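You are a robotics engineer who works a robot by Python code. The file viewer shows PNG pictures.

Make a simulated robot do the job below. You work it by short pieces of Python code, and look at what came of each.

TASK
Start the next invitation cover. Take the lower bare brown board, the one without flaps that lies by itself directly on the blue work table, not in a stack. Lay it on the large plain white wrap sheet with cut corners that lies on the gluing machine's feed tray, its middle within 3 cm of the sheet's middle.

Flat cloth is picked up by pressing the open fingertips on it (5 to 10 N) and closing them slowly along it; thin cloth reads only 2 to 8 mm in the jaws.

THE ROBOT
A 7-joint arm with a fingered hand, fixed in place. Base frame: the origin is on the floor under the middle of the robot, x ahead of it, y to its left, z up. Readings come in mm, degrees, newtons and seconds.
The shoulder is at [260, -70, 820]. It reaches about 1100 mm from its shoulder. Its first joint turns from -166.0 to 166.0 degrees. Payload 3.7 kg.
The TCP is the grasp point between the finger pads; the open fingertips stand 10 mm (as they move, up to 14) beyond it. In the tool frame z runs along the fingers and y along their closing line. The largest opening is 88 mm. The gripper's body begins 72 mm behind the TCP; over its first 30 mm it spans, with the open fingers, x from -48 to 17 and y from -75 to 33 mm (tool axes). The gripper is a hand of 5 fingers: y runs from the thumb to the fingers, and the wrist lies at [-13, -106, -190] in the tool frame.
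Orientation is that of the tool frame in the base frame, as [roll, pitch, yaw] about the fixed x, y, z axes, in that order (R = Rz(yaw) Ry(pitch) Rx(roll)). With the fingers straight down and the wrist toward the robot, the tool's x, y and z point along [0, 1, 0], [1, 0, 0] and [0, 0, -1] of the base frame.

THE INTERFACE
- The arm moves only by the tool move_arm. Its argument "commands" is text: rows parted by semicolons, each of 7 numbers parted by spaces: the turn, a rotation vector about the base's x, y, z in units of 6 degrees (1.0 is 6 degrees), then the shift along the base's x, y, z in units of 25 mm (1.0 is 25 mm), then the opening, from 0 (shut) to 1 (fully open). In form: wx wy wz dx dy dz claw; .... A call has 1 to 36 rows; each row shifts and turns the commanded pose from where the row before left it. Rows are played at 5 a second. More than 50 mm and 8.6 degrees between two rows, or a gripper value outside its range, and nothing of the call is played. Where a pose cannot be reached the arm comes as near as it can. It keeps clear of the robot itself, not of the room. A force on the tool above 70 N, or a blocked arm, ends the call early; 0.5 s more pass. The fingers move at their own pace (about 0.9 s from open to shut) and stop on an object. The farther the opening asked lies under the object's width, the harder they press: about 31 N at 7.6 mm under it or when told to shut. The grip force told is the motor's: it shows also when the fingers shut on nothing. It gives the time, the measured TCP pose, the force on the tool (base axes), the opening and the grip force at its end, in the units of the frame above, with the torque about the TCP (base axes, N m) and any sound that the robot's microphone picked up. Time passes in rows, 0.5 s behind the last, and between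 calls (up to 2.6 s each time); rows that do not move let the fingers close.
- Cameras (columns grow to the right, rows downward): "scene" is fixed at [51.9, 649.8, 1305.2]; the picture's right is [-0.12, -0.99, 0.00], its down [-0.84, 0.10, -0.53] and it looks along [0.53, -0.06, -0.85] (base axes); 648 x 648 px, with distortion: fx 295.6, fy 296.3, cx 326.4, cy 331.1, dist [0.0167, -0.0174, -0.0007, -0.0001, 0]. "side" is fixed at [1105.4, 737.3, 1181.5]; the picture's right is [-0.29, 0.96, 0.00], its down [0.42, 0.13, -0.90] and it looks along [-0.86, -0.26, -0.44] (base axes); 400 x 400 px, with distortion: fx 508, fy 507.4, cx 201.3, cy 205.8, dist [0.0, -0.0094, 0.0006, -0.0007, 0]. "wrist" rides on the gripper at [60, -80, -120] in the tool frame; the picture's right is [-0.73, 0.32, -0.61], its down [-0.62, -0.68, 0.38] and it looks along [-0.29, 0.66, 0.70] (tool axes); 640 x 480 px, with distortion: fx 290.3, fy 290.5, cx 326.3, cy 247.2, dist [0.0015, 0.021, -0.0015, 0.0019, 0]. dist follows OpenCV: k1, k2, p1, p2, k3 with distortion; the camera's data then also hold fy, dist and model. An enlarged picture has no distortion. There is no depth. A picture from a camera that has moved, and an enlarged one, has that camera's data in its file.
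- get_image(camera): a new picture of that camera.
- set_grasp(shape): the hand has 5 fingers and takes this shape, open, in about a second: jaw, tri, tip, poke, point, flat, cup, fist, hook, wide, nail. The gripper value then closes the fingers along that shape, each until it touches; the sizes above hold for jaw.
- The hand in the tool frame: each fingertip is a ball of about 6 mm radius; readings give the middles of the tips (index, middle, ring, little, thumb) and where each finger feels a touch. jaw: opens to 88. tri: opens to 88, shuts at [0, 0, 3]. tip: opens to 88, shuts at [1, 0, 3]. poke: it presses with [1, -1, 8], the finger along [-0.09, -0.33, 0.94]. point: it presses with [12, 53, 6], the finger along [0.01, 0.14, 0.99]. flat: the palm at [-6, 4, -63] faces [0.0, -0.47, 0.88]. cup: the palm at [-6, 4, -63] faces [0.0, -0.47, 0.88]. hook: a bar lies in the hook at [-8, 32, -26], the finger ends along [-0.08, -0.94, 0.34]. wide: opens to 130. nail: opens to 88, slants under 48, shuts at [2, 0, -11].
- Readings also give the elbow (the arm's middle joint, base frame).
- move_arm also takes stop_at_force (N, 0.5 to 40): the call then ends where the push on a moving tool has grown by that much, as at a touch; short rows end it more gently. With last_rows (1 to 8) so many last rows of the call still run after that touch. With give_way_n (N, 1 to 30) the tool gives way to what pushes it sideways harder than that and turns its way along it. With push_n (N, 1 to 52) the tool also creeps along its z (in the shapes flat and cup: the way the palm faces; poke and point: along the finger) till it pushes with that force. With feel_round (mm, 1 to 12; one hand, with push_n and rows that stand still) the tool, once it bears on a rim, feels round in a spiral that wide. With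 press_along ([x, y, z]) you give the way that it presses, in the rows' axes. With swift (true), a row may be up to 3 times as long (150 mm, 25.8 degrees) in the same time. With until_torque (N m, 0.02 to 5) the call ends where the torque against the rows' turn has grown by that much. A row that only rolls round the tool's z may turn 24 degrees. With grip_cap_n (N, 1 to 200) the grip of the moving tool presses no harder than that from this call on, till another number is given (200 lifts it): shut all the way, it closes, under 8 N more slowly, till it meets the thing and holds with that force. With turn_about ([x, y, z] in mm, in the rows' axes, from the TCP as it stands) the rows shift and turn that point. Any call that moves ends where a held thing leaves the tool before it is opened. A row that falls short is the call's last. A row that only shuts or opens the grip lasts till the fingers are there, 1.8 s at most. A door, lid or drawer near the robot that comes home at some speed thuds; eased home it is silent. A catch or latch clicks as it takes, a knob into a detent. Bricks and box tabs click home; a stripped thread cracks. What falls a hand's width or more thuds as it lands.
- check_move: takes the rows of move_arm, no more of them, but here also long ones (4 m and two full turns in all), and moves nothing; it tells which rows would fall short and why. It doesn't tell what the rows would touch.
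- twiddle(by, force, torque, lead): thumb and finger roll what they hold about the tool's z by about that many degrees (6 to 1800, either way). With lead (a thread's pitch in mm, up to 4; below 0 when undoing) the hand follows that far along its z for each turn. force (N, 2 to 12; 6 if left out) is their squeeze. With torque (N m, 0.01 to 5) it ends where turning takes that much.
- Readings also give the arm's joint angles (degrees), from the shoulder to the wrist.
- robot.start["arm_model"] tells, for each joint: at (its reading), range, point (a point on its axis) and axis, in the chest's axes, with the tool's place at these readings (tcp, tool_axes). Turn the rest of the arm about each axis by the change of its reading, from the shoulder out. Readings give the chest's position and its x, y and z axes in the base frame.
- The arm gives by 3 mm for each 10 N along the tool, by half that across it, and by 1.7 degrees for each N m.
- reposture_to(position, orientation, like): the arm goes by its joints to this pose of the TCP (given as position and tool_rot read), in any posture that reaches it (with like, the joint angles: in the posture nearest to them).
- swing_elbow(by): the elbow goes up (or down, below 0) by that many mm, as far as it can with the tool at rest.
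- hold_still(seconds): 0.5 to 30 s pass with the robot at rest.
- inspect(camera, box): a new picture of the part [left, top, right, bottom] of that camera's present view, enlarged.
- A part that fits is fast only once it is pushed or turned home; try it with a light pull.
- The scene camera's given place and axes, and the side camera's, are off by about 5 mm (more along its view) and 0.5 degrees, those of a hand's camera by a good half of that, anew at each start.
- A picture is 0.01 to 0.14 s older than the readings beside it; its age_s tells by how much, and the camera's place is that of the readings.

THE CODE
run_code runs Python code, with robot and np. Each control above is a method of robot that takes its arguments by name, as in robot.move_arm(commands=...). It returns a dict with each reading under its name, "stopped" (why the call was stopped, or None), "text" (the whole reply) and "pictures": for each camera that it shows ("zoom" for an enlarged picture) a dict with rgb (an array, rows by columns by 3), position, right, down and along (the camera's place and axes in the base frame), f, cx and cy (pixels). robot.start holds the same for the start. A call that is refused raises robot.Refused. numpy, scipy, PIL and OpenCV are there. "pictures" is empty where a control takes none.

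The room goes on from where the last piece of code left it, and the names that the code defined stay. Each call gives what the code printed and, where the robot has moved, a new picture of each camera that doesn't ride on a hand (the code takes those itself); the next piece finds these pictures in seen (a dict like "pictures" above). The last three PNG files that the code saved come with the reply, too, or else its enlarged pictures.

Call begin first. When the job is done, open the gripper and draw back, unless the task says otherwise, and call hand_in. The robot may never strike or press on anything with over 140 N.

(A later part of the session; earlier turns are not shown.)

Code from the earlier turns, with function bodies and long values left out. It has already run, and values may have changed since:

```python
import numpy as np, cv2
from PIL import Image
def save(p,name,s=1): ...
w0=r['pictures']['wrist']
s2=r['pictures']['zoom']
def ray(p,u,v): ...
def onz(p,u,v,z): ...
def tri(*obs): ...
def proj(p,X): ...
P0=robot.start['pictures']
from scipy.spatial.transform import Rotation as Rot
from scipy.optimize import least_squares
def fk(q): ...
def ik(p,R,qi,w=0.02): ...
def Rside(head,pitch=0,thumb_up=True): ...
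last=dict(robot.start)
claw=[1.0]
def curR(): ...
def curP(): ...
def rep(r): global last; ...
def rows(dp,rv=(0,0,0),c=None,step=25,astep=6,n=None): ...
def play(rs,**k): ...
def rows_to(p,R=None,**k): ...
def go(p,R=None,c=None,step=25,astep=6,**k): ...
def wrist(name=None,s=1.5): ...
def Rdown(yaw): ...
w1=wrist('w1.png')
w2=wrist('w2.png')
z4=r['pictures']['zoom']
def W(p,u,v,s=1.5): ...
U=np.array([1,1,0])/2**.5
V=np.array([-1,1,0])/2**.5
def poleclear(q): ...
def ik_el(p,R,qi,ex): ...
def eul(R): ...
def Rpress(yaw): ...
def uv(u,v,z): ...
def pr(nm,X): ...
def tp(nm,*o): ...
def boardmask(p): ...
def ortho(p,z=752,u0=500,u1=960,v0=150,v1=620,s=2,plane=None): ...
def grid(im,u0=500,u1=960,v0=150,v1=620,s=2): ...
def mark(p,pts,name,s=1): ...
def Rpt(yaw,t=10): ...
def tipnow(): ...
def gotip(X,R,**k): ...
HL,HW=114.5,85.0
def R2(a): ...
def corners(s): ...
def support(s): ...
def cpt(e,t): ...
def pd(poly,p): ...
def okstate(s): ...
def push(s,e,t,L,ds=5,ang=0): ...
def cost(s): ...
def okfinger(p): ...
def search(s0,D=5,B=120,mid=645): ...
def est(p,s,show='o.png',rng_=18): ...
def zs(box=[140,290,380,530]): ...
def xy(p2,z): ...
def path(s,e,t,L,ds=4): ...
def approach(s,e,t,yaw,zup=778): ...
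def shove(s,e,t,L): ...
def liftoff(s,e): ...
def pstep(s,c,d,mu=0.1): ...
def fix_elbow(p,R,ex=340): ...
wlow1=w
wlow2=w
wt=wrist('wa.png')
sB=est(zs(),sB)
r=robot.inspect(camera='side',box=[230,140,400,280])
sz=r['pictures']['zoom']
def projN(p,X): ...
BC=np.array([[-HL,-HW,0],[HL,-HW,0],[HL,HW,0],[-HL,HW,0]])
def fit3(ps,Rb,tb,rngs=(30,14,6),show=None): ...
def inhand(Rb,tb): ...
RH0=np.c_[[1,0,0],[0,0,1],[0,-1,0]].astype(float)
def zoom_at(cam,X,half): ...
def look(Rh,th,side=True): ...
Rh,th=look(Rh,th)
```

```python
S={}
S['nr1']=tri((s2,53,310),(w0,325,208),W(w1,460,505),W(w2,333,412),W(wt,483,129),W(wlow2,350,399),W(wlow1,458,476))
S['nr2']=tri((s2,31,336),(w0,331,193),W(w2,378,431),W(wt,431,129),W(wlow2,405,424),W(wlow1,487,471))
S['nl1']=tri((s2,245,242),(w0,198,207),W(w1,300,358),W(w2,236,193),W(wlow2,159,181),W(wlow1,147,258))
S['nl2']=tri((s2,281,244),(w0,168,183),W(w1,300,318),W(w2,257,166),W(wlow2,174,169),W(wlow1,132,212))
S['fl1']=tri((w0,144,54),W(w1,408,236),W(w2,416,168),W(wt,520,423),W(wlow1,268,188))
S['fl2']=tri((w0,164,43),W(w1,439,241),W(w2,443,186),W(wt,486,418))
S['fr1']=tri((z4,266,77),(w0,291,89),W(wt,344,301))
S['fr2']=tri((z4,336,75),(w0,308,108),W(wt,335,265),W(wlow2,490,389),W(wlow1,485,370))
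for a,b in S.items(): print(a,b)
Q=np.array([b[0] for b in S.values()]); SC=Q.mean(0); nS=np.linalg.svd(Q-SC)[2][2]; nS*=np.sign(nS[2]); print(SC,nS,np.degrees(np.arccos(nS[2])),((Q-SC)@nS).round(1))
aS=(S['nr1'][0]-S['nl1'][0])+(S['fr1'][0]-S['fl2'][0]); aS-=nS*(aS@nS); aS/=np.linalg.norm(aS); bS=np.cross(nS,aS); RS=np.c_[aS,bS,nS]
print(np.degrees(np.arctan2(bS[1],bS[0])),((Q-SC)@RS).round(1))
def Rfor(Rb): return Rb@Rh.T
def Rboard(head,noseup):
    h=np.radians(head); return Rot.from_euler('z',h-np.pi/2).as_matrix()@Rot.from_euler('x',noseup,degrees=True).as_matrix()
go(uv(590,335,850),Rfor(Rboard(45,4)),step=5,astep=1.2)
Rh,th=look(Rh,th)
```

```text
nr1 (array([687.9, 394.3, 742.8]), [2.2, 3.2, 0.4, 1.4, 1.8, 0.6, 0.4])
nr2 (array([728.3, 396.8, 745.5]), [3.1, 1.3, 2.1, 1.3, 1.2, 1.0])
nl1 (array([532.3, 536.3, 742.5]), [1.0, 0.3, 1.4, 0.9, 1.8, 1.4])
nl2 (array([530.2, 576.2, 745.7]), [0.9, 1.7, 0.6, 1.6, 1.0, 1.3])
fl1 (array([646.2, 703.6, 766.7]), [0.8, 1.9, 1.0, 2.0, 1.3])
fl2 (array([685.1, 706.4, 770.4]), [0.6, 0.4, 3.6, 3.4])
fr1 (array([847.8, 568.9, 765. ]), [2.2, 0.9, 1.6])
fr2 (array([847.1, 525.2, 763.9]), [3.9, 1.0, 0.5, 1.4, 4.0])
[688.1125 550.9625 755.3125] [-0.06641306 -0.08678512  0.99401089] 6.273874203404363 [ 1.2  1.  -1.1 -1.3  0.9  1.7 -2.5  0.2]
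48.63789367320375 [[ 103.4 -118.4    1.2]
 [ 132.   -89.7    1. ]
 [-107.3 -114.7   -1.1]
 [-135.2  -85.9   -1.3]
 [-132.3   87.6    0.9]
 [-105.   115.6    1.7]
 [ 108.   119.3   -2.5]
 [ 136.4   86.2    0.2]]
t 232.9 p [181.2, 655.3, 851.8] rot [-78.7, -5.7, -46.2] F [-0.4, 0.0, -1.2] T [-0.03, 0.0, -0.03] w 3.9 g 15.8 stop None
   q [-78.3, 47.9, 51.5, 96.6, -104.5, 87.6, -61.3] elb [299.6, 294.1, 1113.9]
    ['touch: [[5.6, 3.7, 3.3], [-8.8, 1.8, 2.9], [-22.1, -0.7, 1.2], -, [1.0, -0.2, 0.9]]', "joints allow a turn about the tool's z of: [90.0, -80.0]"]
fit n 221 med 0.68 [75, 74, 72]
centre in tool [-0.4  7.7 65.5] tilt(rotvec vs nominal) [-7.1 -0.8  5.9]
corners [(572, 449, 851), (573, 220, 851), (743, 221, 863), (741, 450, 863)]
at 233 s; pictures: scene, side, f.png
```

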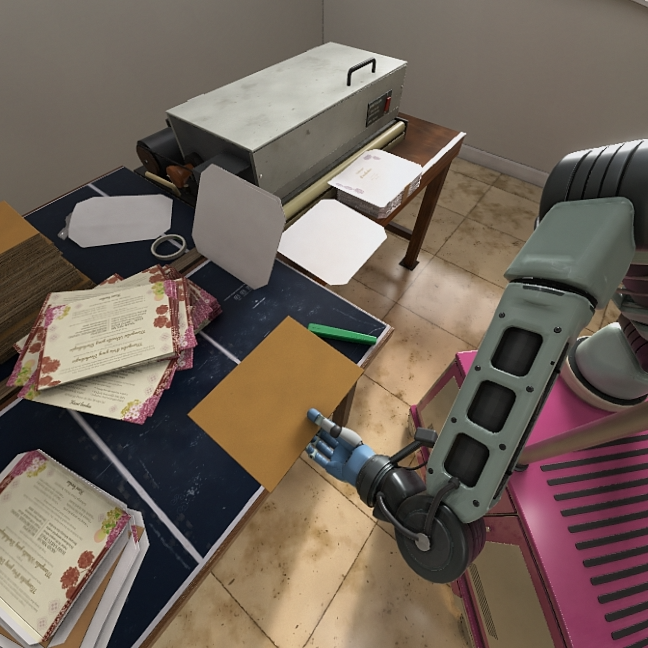

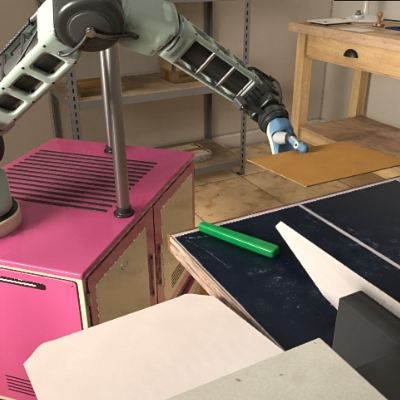

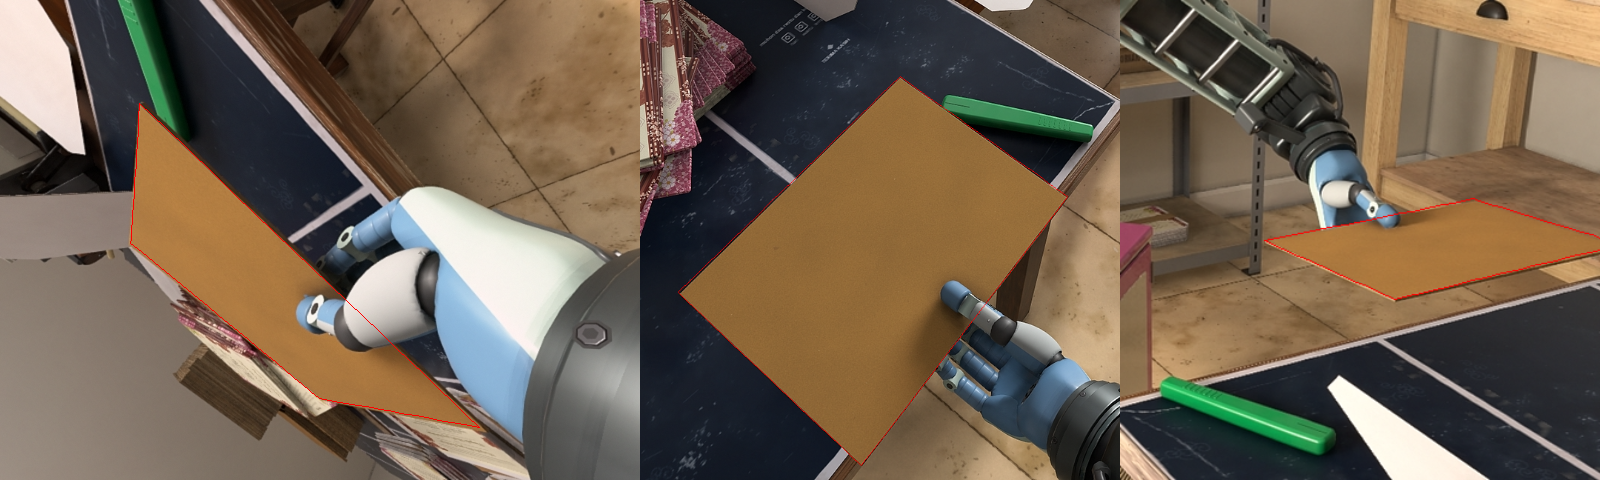

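```python
rs=rows_to(uv(630,190,845),Rfor(Rboard(46,4)),step=8)
print(robot.check_move(commands='; '.join(rs))['text'])
play(rs); print('pole',poleclear(last['joint angles']))
Rh,th=look(Rh,th)
rs=rows_to(uv(670,40,835),Rfor(Rboard(47,4)),step=8)
print(robot.check_move(commands='; '.join(rs+rows(uv(45,-136,-20),step=20)+rows(uv(20,0,-70),step=20)))['text'])
```

```text
every row is in reach
fingertips at the last pose, as now bent (base frame): [[316.0, 575.0, 839.0], [305.0, 586.0, 838.0], [295.0, 595.0, 837.0], [278.0, 597.0, 835.0], [309.0, 577.0, 848.0]]
t 237.0 p [308.6, 577.0, 845.1] rot [-78.8, -5.7, -45.5] F [0.8, 0.2, -0.5] T [-0.03, 0.02, 0.0] w 3.9 g 15.7 stop None
   q [-61.9, 38.1, 52.8, 116.6, -108.0, 78.5, -53.6] elb [378.3, 214.0, 1170.4]
    ['touch: [[3.7, 2.2, 3.0], [-7.8, 0.6, 3.4], [-22.1, -1.6, 0.9], -, [0.3, -0.2, 0.0]]', "joints allow a turn about the tool's z of: [70.0, -120.0]"]
pole 185
fit n 213 med 0.6 [70, 74, 69]
centre in tool [-6.3  9.7 66.2] tilt(rotvec vs nominal) [-8.4 -2.3 10.4]
corners [(602, 306, 852), (614, 78, 835), (784, 86, 843), (772, 314, 861)]
every row is in reach
fingertips at the last pose, as now bent (base frame): [[592.0, 453.0, 738.0], [584.0, 462.0, 738.0], [573.0, 470.0, 738.0], [557.0, 473.0, 732.0], [587.0, 453.0, 748.0]]
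at 237 s; pictures: scene, side, f.png
```

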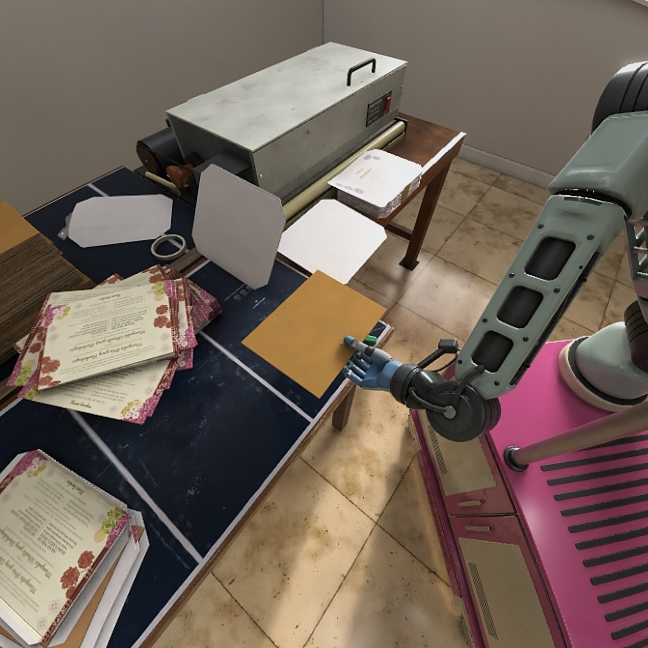

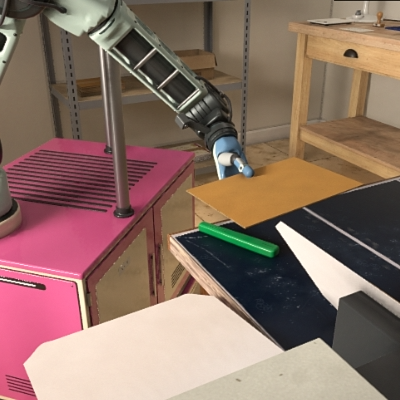

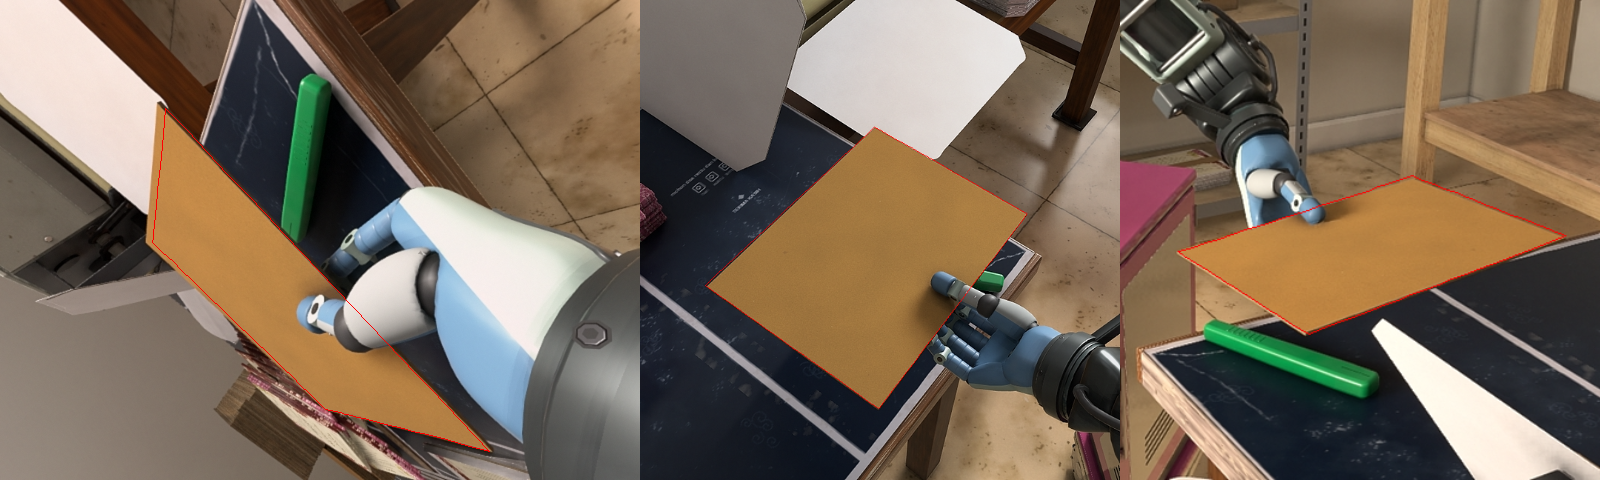

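```python
go(uv(668,60,845),Rfor(Rboard(47,4)),step=6,astep=1); print(last['fingertips'])
Rh,th=look(Rh,th)
```

```text
t 242.1 p [431.5, 516.4, 842.4] rot [-77.2, -10.0, -47.3] F [-0.5, 0.3, -0.9] T [-0.02, -0.01, -0.01] w 3.9 g 16.1 stop None
   q [-48.2, 31.2, 50.7, 127.3, -115.0, 71.3, -52.4] elb [412.0, 149.8, 1209.2]
    ['touch: [[3.5, 3.1, 3.2], [-9.2, 1.8, 2.5], [-22.2, -0.6, 1.4], -, [-0.2, 0.0, -0.3]]', "joints allow a turn about the tool's z of: [60.0, -150.0]"]
[[3.1, 7.3, 2.6], [-9.6, 5.4, 1.9], [-22.8, 4.4, 1.2], [-36.5, 4.2, -10.1], [-0.1, -4.1, 0.1]]
fit n 206 med 0.68 [57, 73, 76]
centre in tool [-8.7  7.9 64.5] tilt(rotvec vs nominal) [-8.1 -2.2  9.5]
corners [(648, 179, 839), (653, -49, 843), (823, -45, 856), (817, 184, 852)]
at 242 s; pictures: scene, side, f.png
```

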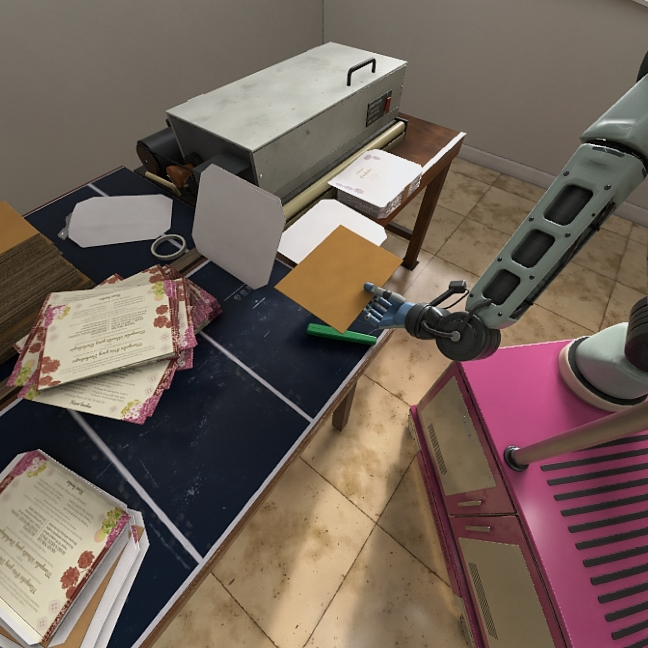

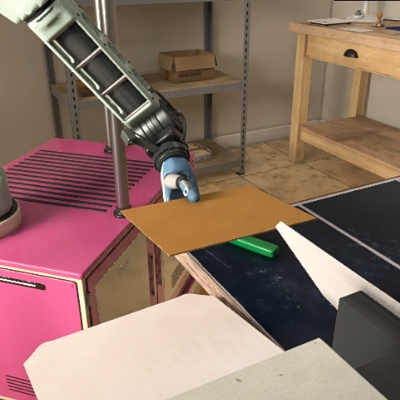

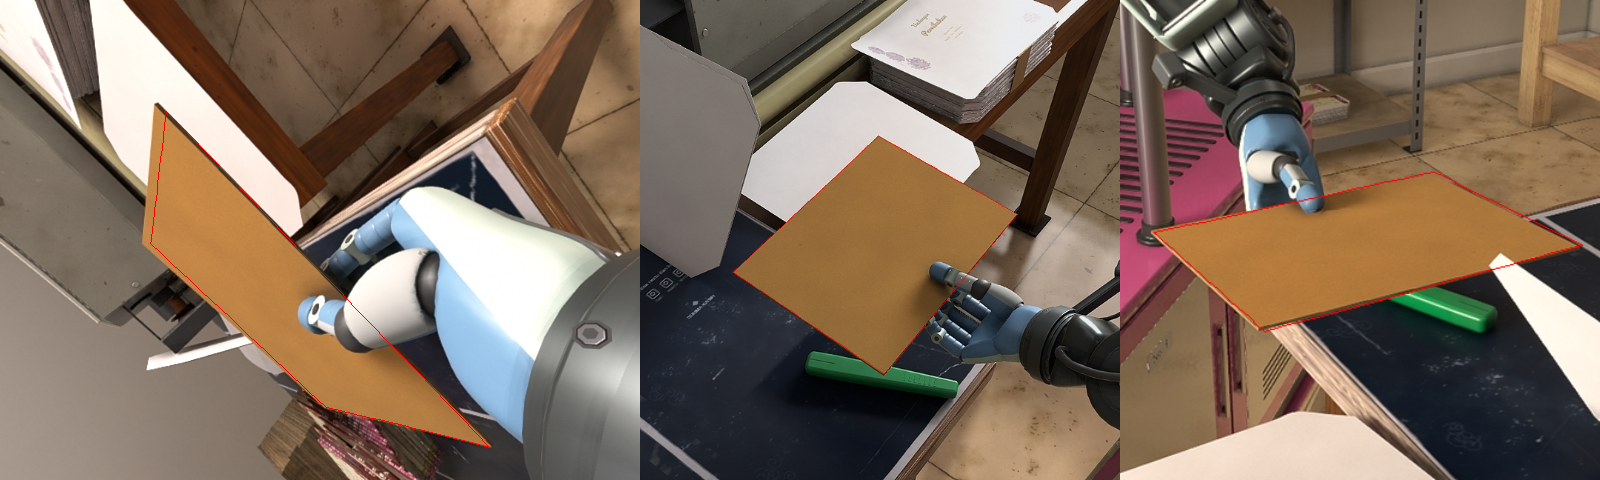

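```python
def lookw(Rh,th):
    Rb=curR()@Rh; tb=curP()+curR()@th
    w=wrist(); Rb,tb=fit3([w],Rb,tb,show='f.png'); out=inhand(Rb,tb)
    print('in sheet frame: centre',((tb-SC)@RS).round(1),'rot',np.degrees(Rot.from_matrix(RS.T@Rb).as_rotvec()).round(1),'corners',((tb+BC@Rb.T-SC)@RS).round(1).tolist(),'tcp',((curP()-SC)@RS).round(1))
    return out
Rh,th=lookw(Rh,th)
def place(off,tilt=0):  # board centre in sheet frame; tilt = nose up relative to the sheet
    Rb=RS@Rot.from_euler('x',tilt,degrees=True).as_matrix(); R=Rb@Rh.T
    return SC+RS@np.array(off,float)-R@th,R
p,R=place([0,-62,75],-2); pr('goal',p)
go(p,R,step=6,astep=1)
Rh,th=lookw(Rh,th)
```

```text
fit n 76 med 0.2 [76]
centre in tool [-6.2  4.4 61.2] tilt(rotvec vs nominal) [-7.7 -1.5  8.3]
corners [(646, 179, 839), (647, -50, 847), (817, -48, 862), (815, 181, 853)]
in sheet frame: centre [-172.  -123.2  108. ] rot [-1.5 -2.8 -3. ] corners [[-290.7, -202.1, 104.5], [-62.3, -213.9, 115.7], [-53.3, -44.2, 111.4], [-281.7, -32.4, 100.2]] tcp [-170.6 -184.9  106.6]
goal [605. 449. 815.] U 745.9 V -110.4
t 248.8 p [604.6, 449.1, 818.9] rot [-77.5, -7.7, -43.7] F [-0.2, -0.4, -0.7] T [-0.02, 0.04, -0.03] w 3.9 g 16.5 stop None
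   q [-25.3, 29.3, 45.9, 133.3, -142.1, 54.3, -43.5] elb [477.1, 63.6, 1212.7]
    ['touch: [[4.0, 3.1, 2.8], [-8.9, 1.1, 3.0], [-23.0, -1.0, 0.6], -, [-0.8, 0.3, -0.5]]', "joints allow a turn about the tool's z of: [90.0, -270.0]"]
fit n 76 med 0.22 [76]
centre in tool [-4.8  8.  61.6] tilt(rotvec vs nominal) [-9.1 -1.6  7.9]
corners [(714, 5, 819), (730, -223, 819), (899, -211, 829), (883, 17, 828)]
in sheet frame: centre [  1.1 -61.8  75.6] rot [-3.  -0.5  0.3] corners [[-112.9, -147.4, 79.1], [116.0, -145.9, 81.2], [115.0, 23.9, 72.1], [-113.9, 22.4, 70.1]] tcp [   4.1 -123.9   77.6]
at 249 s; pictures: scene, side, f.png
```

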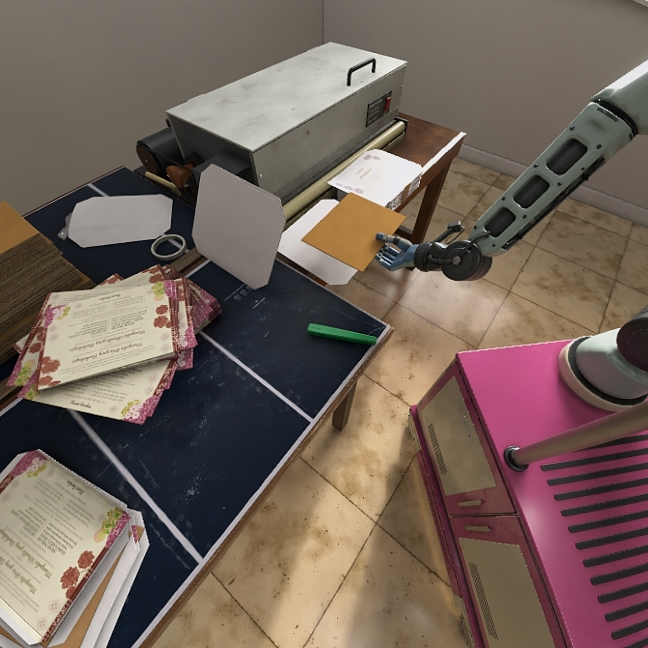

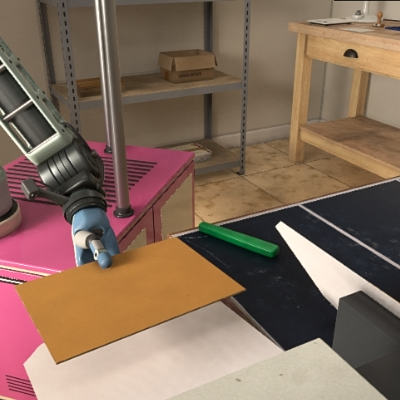

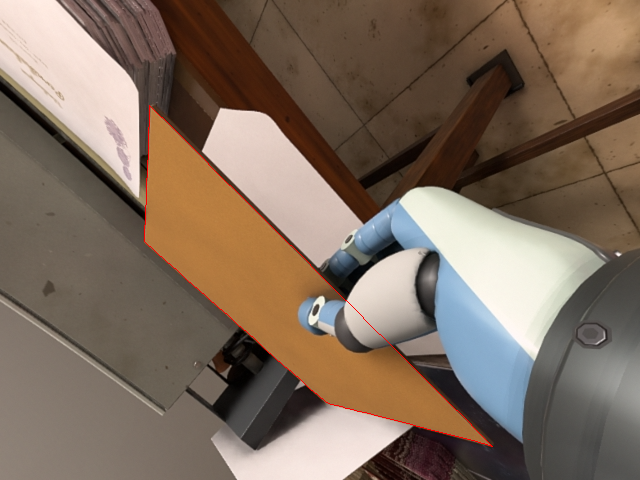

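```python
p,R=place([0,-72,20],-1.5); print(((p-SC)@RS).round(1))
go(p,R,step=4,astep=1,stop_at_force=3)
Rh,th=lookw(Rh,th)
save(zoom_at('side',curP(),90),'s3.png',2); save(zoom_at('scene',curP()+[30,30,0],70),'z.png')
```

```text
[   2.6 -134.2   20.2]
t 252.2 p [600.6, 445.7, 758.7] rot [-76.5, -7.0, -44.4] F [0.6, -0.2, -0.4] T [-0.05, 0.01, -0.03] w 4.1 g 16.4 stop None
   q [-27.7, 38.6, 43.9, 134.6, -147.7, 64.8, -40.3] elb [525.5, 103.2, 1167.4]
    ['touch: [[3.9, 2.0, 2.7], [-8.9, 2.8, 3.0], [-23.0, 0.2, 2.3], -, [-0.1, -0.1, 0.0]]', "joints allow a turn about the tool's z of: [30.0, -260.0]"]
fit n 77 med 0.18 [77]
centre in tool [-4.9  6.7 61.9] tilt(rotvec vs nominal) [-8.9 -1.2  7. ]
corners [(711, 7, 759), (723, -222, 760), (892, -213, 773), (880, 16, 772)]
in sheet frame: centre [  1.1 -73.3  18.7] rot [-1.8 -0.7 -0.7] corners [[-114.4, -156.8, 19.9], [114.6, -159.6, 22.9], [116.7, 10.3, 17.6], [-112.3, 13.1, 14.6]] tcp [   3.7 -135.6   18.3]
at 252 s; pictures: scene, side, f.png, s3.png, z.png
```

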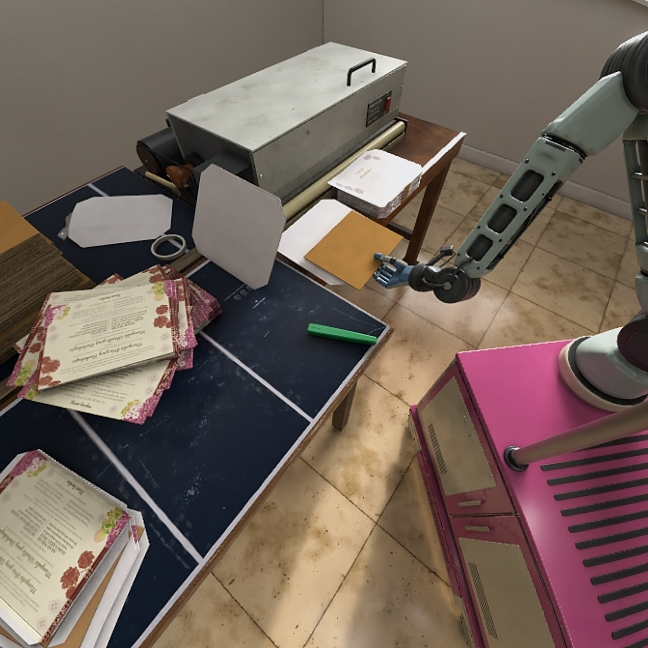

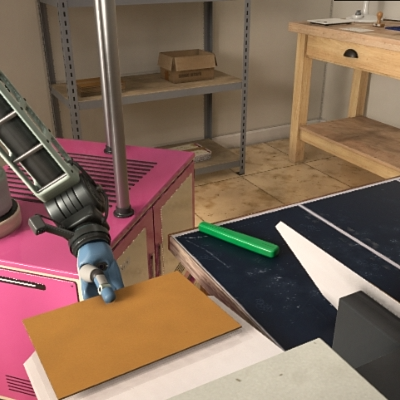

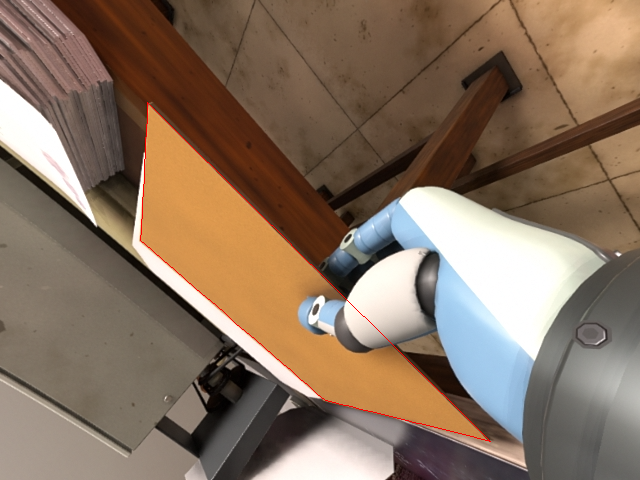

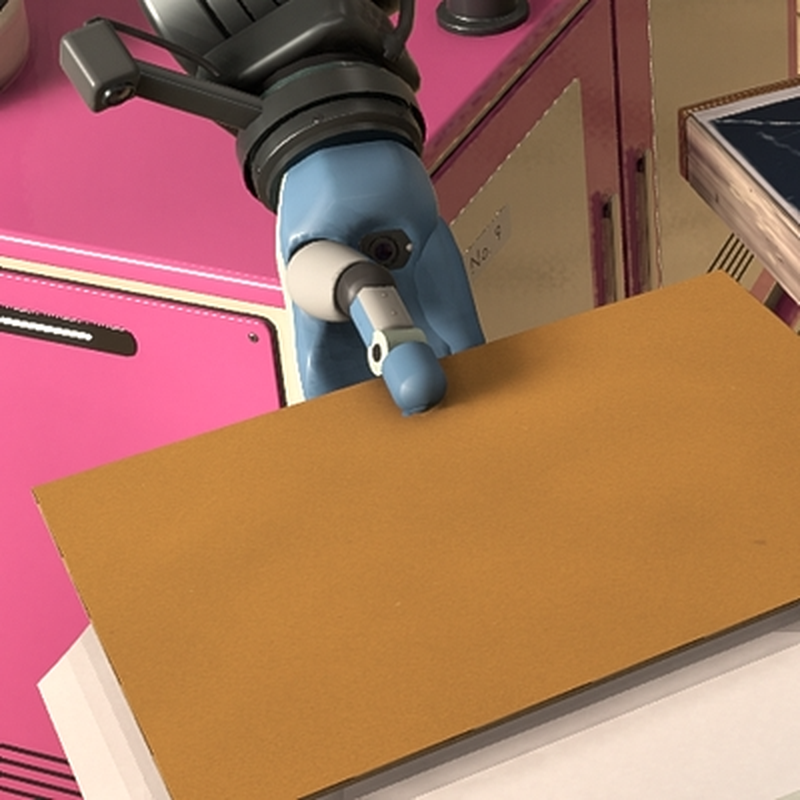

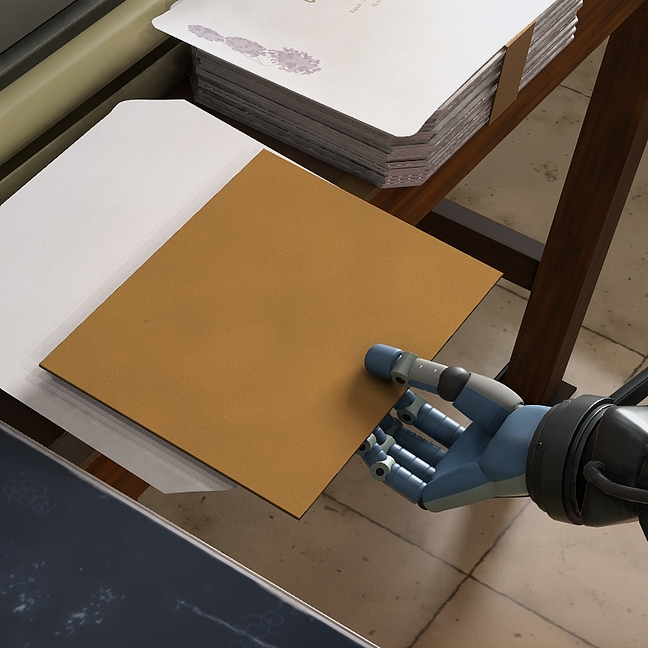

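```python
r=play(rows(RS@np.array([-1,3,-8.]),rv=RS[:,0]*0.5,step=2),stop_at_force=2); print(((curP()-SC)@RS).round(1))
if not r['stopped']:
    r=play(rows(RS@np.array([0,0,-11.]),step=0.8)+rows([0,0,0],n=3),stop_at_force=2); print(((curP()-SC)@RS).round(1))
Rh,th=lookw(Rh,th)
save(zoom_at('side',curP()+[40,40,0],110),'s3.png',2); save(zoom_at('scene',curP()+[30,30,0],70),'z.png')
```

```text
t 253.7 p [602.7, 450.2, 754.2] rot [-75.7, -6.8, -44.4] F [0.5, -0.5, -0.6] T [0.0, 0.01, 0.0] w 3.9 g 16.0 stop None
   q [-28.2, 40.0, 43.4, 134.0, -149.0, 66.2, -39.7] elb [531.9, 106.2, 1156.4]
    ['touch: [[4.4, 4.2, 3.3], [-8.8, 1.4, 2.8], [-23.0, -0.6, 1.0], -, [-0.5, -1.2, -0.2]]', "joints allow a turn about the tool's z of: [20.0, -260.0]"]
[   2.4 -131.4   13.3]
t 257.3 p [602.0, 451.3, 741.5] rot [-75.6, -6.8, -44.4] F [0.5, 0.7, -0.4] T [0.02, 0.01, 0.02] w 1.5 g 16.4 stop None
   q [-28.7, 41.7, 42.6, 133.7, -150.0, 67.4, -39.4] elb [537.4, 114.2, 1145.7]
    ['mean force: [0.19, 0.05, 0.02]', 'touch: [[7.4, 2.9, 3.1], [-8.6, 0.7, 2.7], [-22.9, -1.1, 0.9], -, [-0.1, -0.5, 0.1]]', "joints allow a turn about the tool's z of: [20.0, -250.0]"]
[   1.2 -132.4    0.6]
fit n 77 med 0.2 [77]
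centre in tool [-2.2  2.  64.3] tilt(rotvec vs nominal) [-4.4 -0.6  7.1]
corners [(719, 8, 741), (729, -220, 741), (896, -213, 770), (886, 16, 770)]
in sheet frame: centre [  0.7 -68.5   7.4] rot [ 3.6 -0.5 -1. ] corners [[-115.2, -151.3, 1.0], [113.7, -155.2, 3.0], [116.5, 14.4, 13.8], [-112.4, 18.3, 11.7]] tcp [   1.2 -132.4    0.6]
at 257 s; pictures: scene, side, f.png, s3.png, z.png
```

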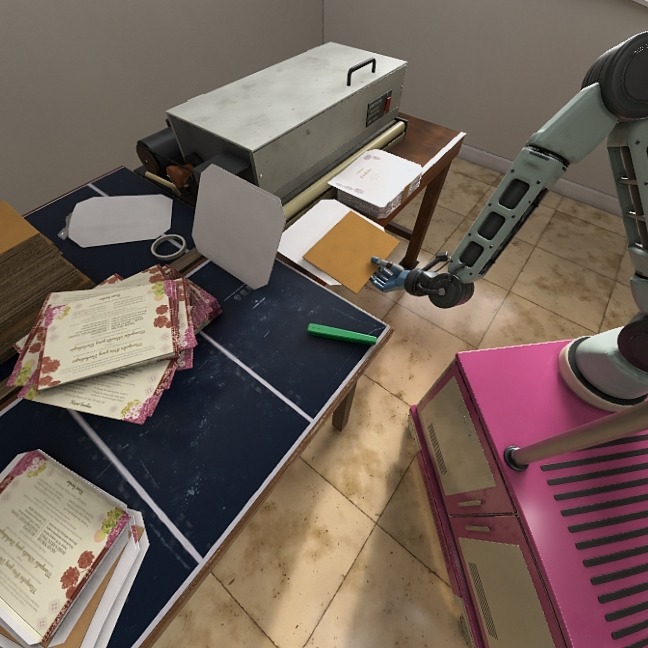

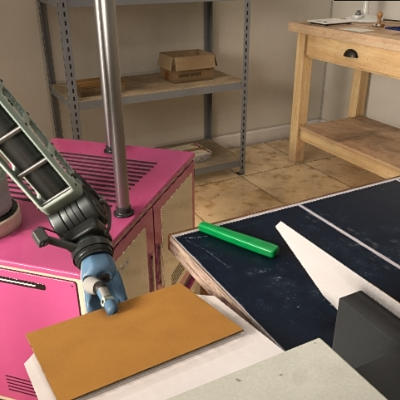

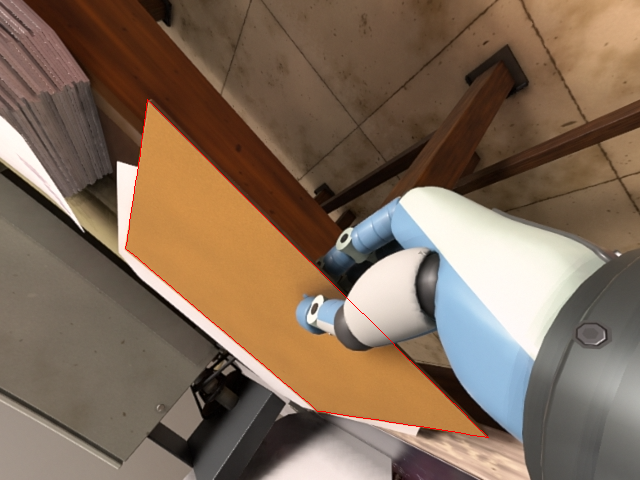

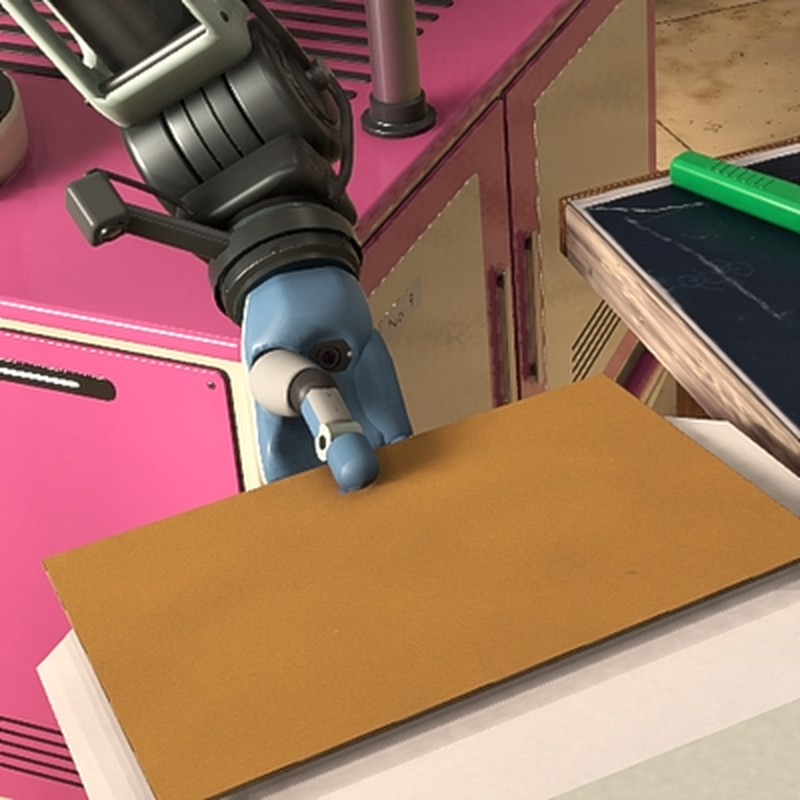

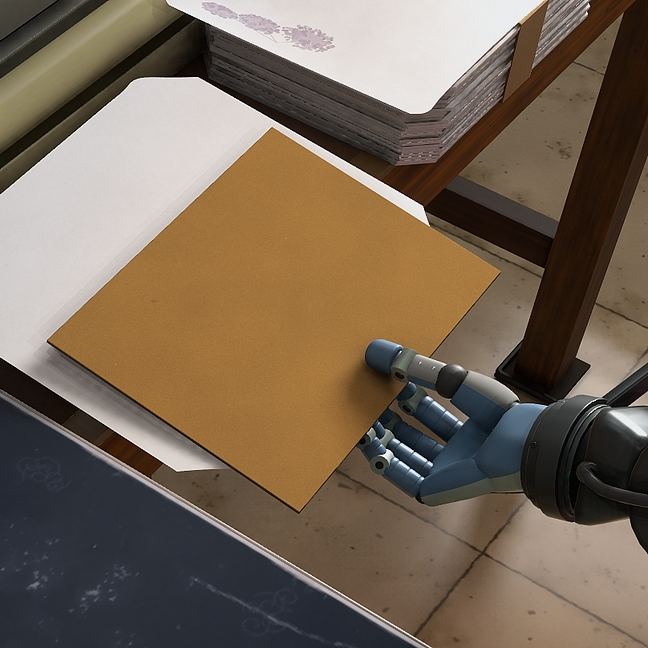

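```python
play(rows(RS@np.array([0,0,1.5]),n=3)+rows([0,0,0],n=2))
Rh,th=lookw(Rh,th)
play(rows([0,0,0],c=0.06,n=2)+rows([0,0,0],c=0.11,n=2)+rows([0,0,0],c=0.18,n=3)); print(last['fingertips'])
Rh,th=lookw(Rh,th)
rep(robot.hold_still(seconds=2))
Rh,th=lookw(Rh,th)
save(zoom_at('scene',curP()+[30,30,0],70),'z.png')
```

```text
t 258.4 p [603.3, 451.6, 742.1] rot [-75.6, -6.8, -44.4] F [-0.2, 0.4, -0.5] T [-0.03, 0.02, -0.03] w 1.5 g 15.7 stop None
   q [-28.7, 41.6, 42.6, 133.6, -150.0, 67.2, -39.5] elb [538.6, 115.2, 1147.2]
    ['mean force: [0.19, 0.33, -0.6]', 'touch: [[6.4, 2.8, 3.3], [-9.4, 0.9, 3.3], [-23.2, -0.6, 0.6], -, [-0.6, 0.2, 0.8]]', "joints allow a turn about the tool's z of: [20.0, -260.0]"]
fit n 77 med 0.22 [77]
centre in tool [-2.   2.3 64.8] tilt(rotvec vs nominal) [-4.9 -0.5  6.9]
corners [(720, 8, 742), (731, -221, 742), (898, -214, 770), (888, 15, 769)]
in sheet frame: centre [  1.7 -66.7   7.7] rot [ 3.1 -0.7 -1.1] corners [[-114.3, -149.4, 1.7], [114.6, -153.7, 4.5], [117.7, 16.0, 13.6], [-111.2, 20.3, 10.9]] tcp [   2.  -131.3    1.1]
t 260.4 p [603.1, 452.0, 742.1] rot [-75.5, -6.8, -44.5] F [0.6, -0.2, 0.0] T [0.03, 0.02, 0.01] w 16.3 g 0.0 stop None
   q [-28.7, 41.6, 42.6, 133.5, -150.0, 67.3, -39.5] elb [536.8, 114.0, 1148.1]
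    ['mean force: [-0.12, -0.08, -0.16]', "joints allow a turn about the tool's z of: [20.0, -260.0]"]
[[5.1, 14.2, 3.7], [-10.2, 14.7, 4.3], [-22.8, 13.9, -0.2], [-36.2, 15.7, -10.0], [0.6, -14.2, 2.0]]
fit n 76 med 0.18 [76]
centre in tool [-2.1  4.1 64.8] tilt(rotvec vs nominal) [-7.5 -0.6  7.1]
corners [(721, 8, 744), (730, -221, 744), (899, -214, 764), (889, 15, 764)]
in sheet frame: centre [  1.5 -66.3   6. ] rot [ 0.6 -0.5 -1.2] corners [[-114.8, -148.8, 3.9], [114.2, -153.8, 6.0], [117.8, 16.2, 8.0], [-111.1, 21.2, 5.9]] tcp [   1.6 -131.1    1.1]
t 262.4 p [603.1, 452.0, 742.1] rot [-75.5, -6.8, -44.5] F [0.3, 0.7, 0.2] T [-0.02, -0.03, 0.0] w 16.4 g 0.0 stop None
   q [-28.7, 41.6, 42.6, 133.5, -150.0, 67.3, -39.5] elb [536.8, 114.0, 1148.1]
    ['mean force: [-0.21, -0.14, -0.21]']
fit n 76 med 0.15 [76]
centre in tool [-2.3  4.1 65.2] tilt(rotvec vs nominal) [-7.5 -0.5  7. ]
corners [(721, 8, 744), (730, -220, 744), (899, -214, 764), (890, 15, 764)]
in sheet frame: centre [  1.3 -65.9   6. ] rot [ 0.7 -0.6 -1.3] corners [[-115.1, -148.2, 3.8], [113.8, -153.6, 6.1], [117.8, 16.4, 8.1], [-111.2, 21.7, 5.8]] tcp [   1.6 -131.1    1.1]
at 262 s; pictures: scene, side, f.png, z.png
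```

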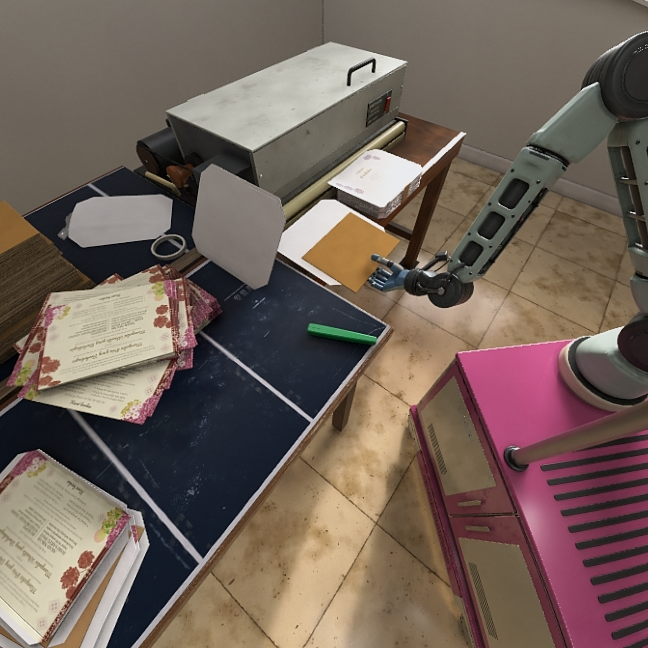

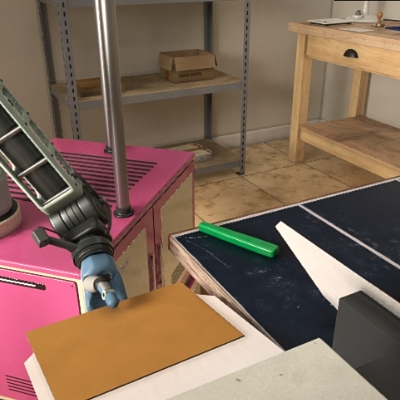

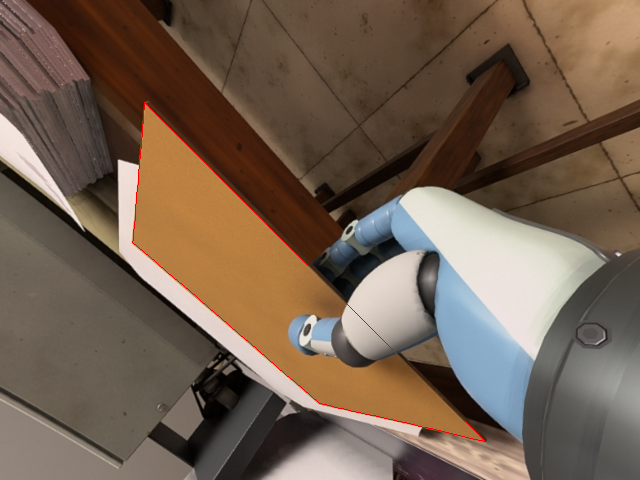

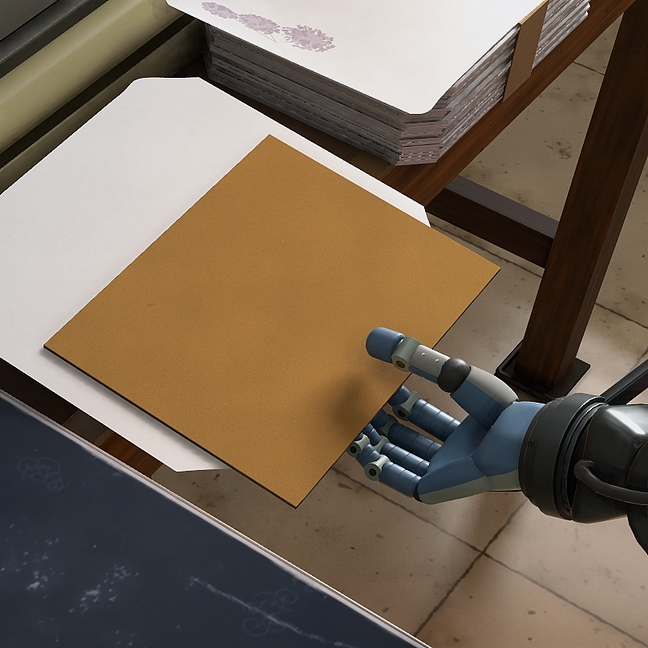

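```python
RbW=curR()@Rh; tbW=curP()+curR()@th
play(rows([0,0,0],c=0.3,n=2)+rows(RS@np.array([0,-55,0.]),c=0.3,step=5))
play(rows(uv(-10,0,160),c=0.3,step=16))
def lookS(Rb,tb,ps=None):
    Rb,tb=fit3(ps or [wrist()],Rb,tb,show='f.png')
    print('in sheet frame: centre',((tb-SC)@RS).round(1),'rot',np.degrees(Rot.from_matrix(RS.T@Rb).as_rotvec()).round(1)); return Rb,tb
RbW,tbW=lookS(RbW,tbW,[wrist(),zoom_at('scene',SC,70)])
qc=np.array(last['joint angles']); p=np.array([560,420,930.])
q,e=ik_el(p,Rpt(48.6),np.array([-35,10,35,120,-60,20,70.]),420); print(q.round(0),e)
for t in np.linspace(0,1,9):
    pp,R,pts=fk(qc+(q-qc)*t); print(pp.round(0),pts[5].round(0),pts[3].round(0))
```

```text
t 265.8 p [568.6, 411.1, 736.7] rot [-75.5, -6.8, -44.5] F [0.2, -0.8, -0.5] T [-0.02, 0.0, 0.0] w 28.1 g 0.0 stop None
   q [-29.4, 40.5, 43.2, 141.2, -149.8, 73.4, -35.6] elb [528.3, 116.5, 1155.0]
    ["joints allow a turn about the tool's z of: [20.0, -240.0]"]
t 268.5 p [559.2, 404.3, 895.8] rot [-75.5, -6.8, -44.5] F [-0.4, 0.4, 0.0] T [0.01, 0.02, -0.02] w 28.1 g 0.1 stop None
   q [-19.6, 12.5, 52.4, 139.4, -135.9, 46.2, -39.8] elb [368.9, 2.5, 1269.8]
    ["joints allow a turn about the tool's z of: [100.0, -270.0]"]
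fit n 125 med 0.54 [45, 80]
in sheet frame: centre [  3.9 -59.   -7.3] rot [ 1.1 -0.9 -1. ]
[ 15.  19.  88. 119. -75.  32.  74.] 4.692523596518661e-12
[558. 403. 897.] [397. 267. 950.] [ 367.    3. 1270.]
[577. 394. 895.] [407. 278. 963.] [ 376.   -3. 1269.]
[589. 386. 890.] [416. 287. 978.] [ 384.   -9. 1267.]
[595. 380. 886.] [426. 296. 994.] [ 392.  -17. 1266.]
[594. 379. 883.] [ 436.  302. 1012.] [ 399.  -25. 1265.]
[588. 383. 884.] [ 447.  307. 1031.] [ 405.  -35. 1264.]
[579. 391. 891.] [ 457.  310. 1052.] [ 411.  -46. 1263.]
[569. 404. 906.] [ 468.  310. 1075.] [ 416.  -57. 1261.]
[560. 420. 930.] [ 479.  309. 1099.] [ 420.  -70. 1260.]
at 268 s; pictures: scene, side, f.png
```

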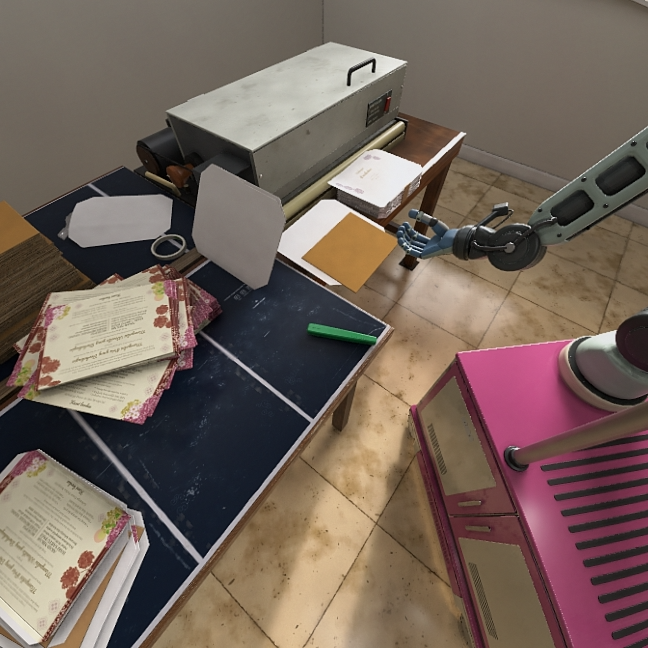

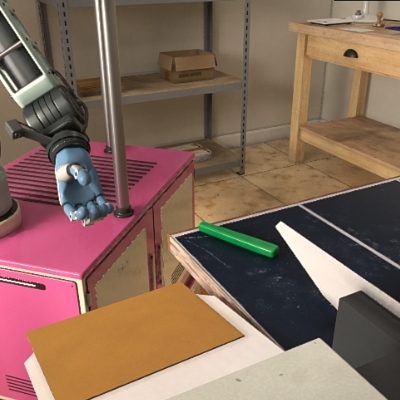

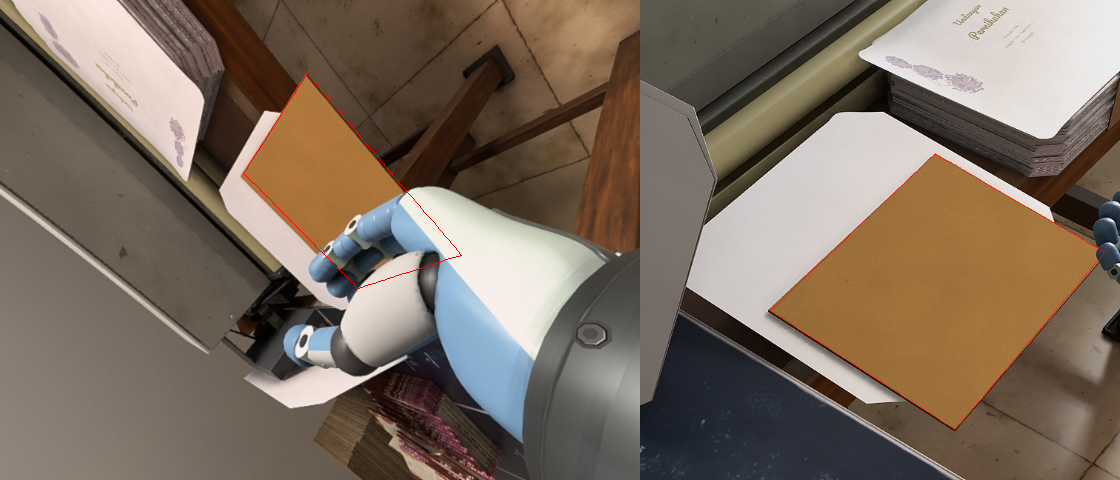

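```python
rep(robot.reposture_to(position=[560,420,930],orientation=eul(Rpt(48.6)),like=[float(x) for x in q]))
r=rep(robot.set_grasp(shape='point')); claw[0]=1.0
def sf(a,b,n): return SC+RS@np.array([a,b,n],float)
def tipS(): return ((tipnow()-SC)@RS).round(1)
gotip(sf(2,-120,90),Rpt(48.6),step=15); print(tipS(),last['fingertips'])
w=wrist('wa.png')
RbW,tbW=lookS(RS,sf(1,-66,4),[w])
```

```text
t 271.2 p [559.8, 419.3, 931.2] rot [170.1, -0.1, 138.5] F [0.6, 0.1, -0.2] T [0.0, -0.02, 0.02] w 28.1 g 0.0 stop None
   q [15.1, 16.0, 85.9, 119.4, -71.1, 28.4, 71.7] elb [401.4, -62.7, 1265.9]
t 272.8 p [560.0, 419.0, 930.8] rot [169.9, 0.0, 138.6] F [-0.7, -1.4, -0.1] T [0.01, -0.01, 0.01] w 0.0 g 0.1 stop None
   q [15.1, 16.0, 85.8, 119.4, -71.2, 28.4, 71.7] elb [397.2, -63.1, 1266.2]
t 274.8 p [577.5, 406.3, 820.7] rot [169.9, -0.1, 138.7] F [-0.6, 0.6, -0.2] T [0.0, 0.0, -0.03] w 0.0 g 0.2 stop None
   q [1.7, 23.9, 69.8, 127.7, -105.5, 28.8, 102.0] elb [464.8, -36.0, 1243.2]
    ["joints allow a turn about the tool's z of: [210.0, -230.0]"]
[  -0.4 -120.9   88.6] [[12.3, 52.7, -0.2], [-8.1, -5.2, -48.4], [-20.2, -7.4, -53.1], [-30.7, -8.0, -56.8], [15.4, 25.6, -23.0]]
fit n 64 med 0.24 [64]
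in sheet frame: centre [  1.2 -69.5   5.3] rot [-0.  -0.3 -1.3]
at 275 s; pictures: scene, side, wa.png, f.png
```

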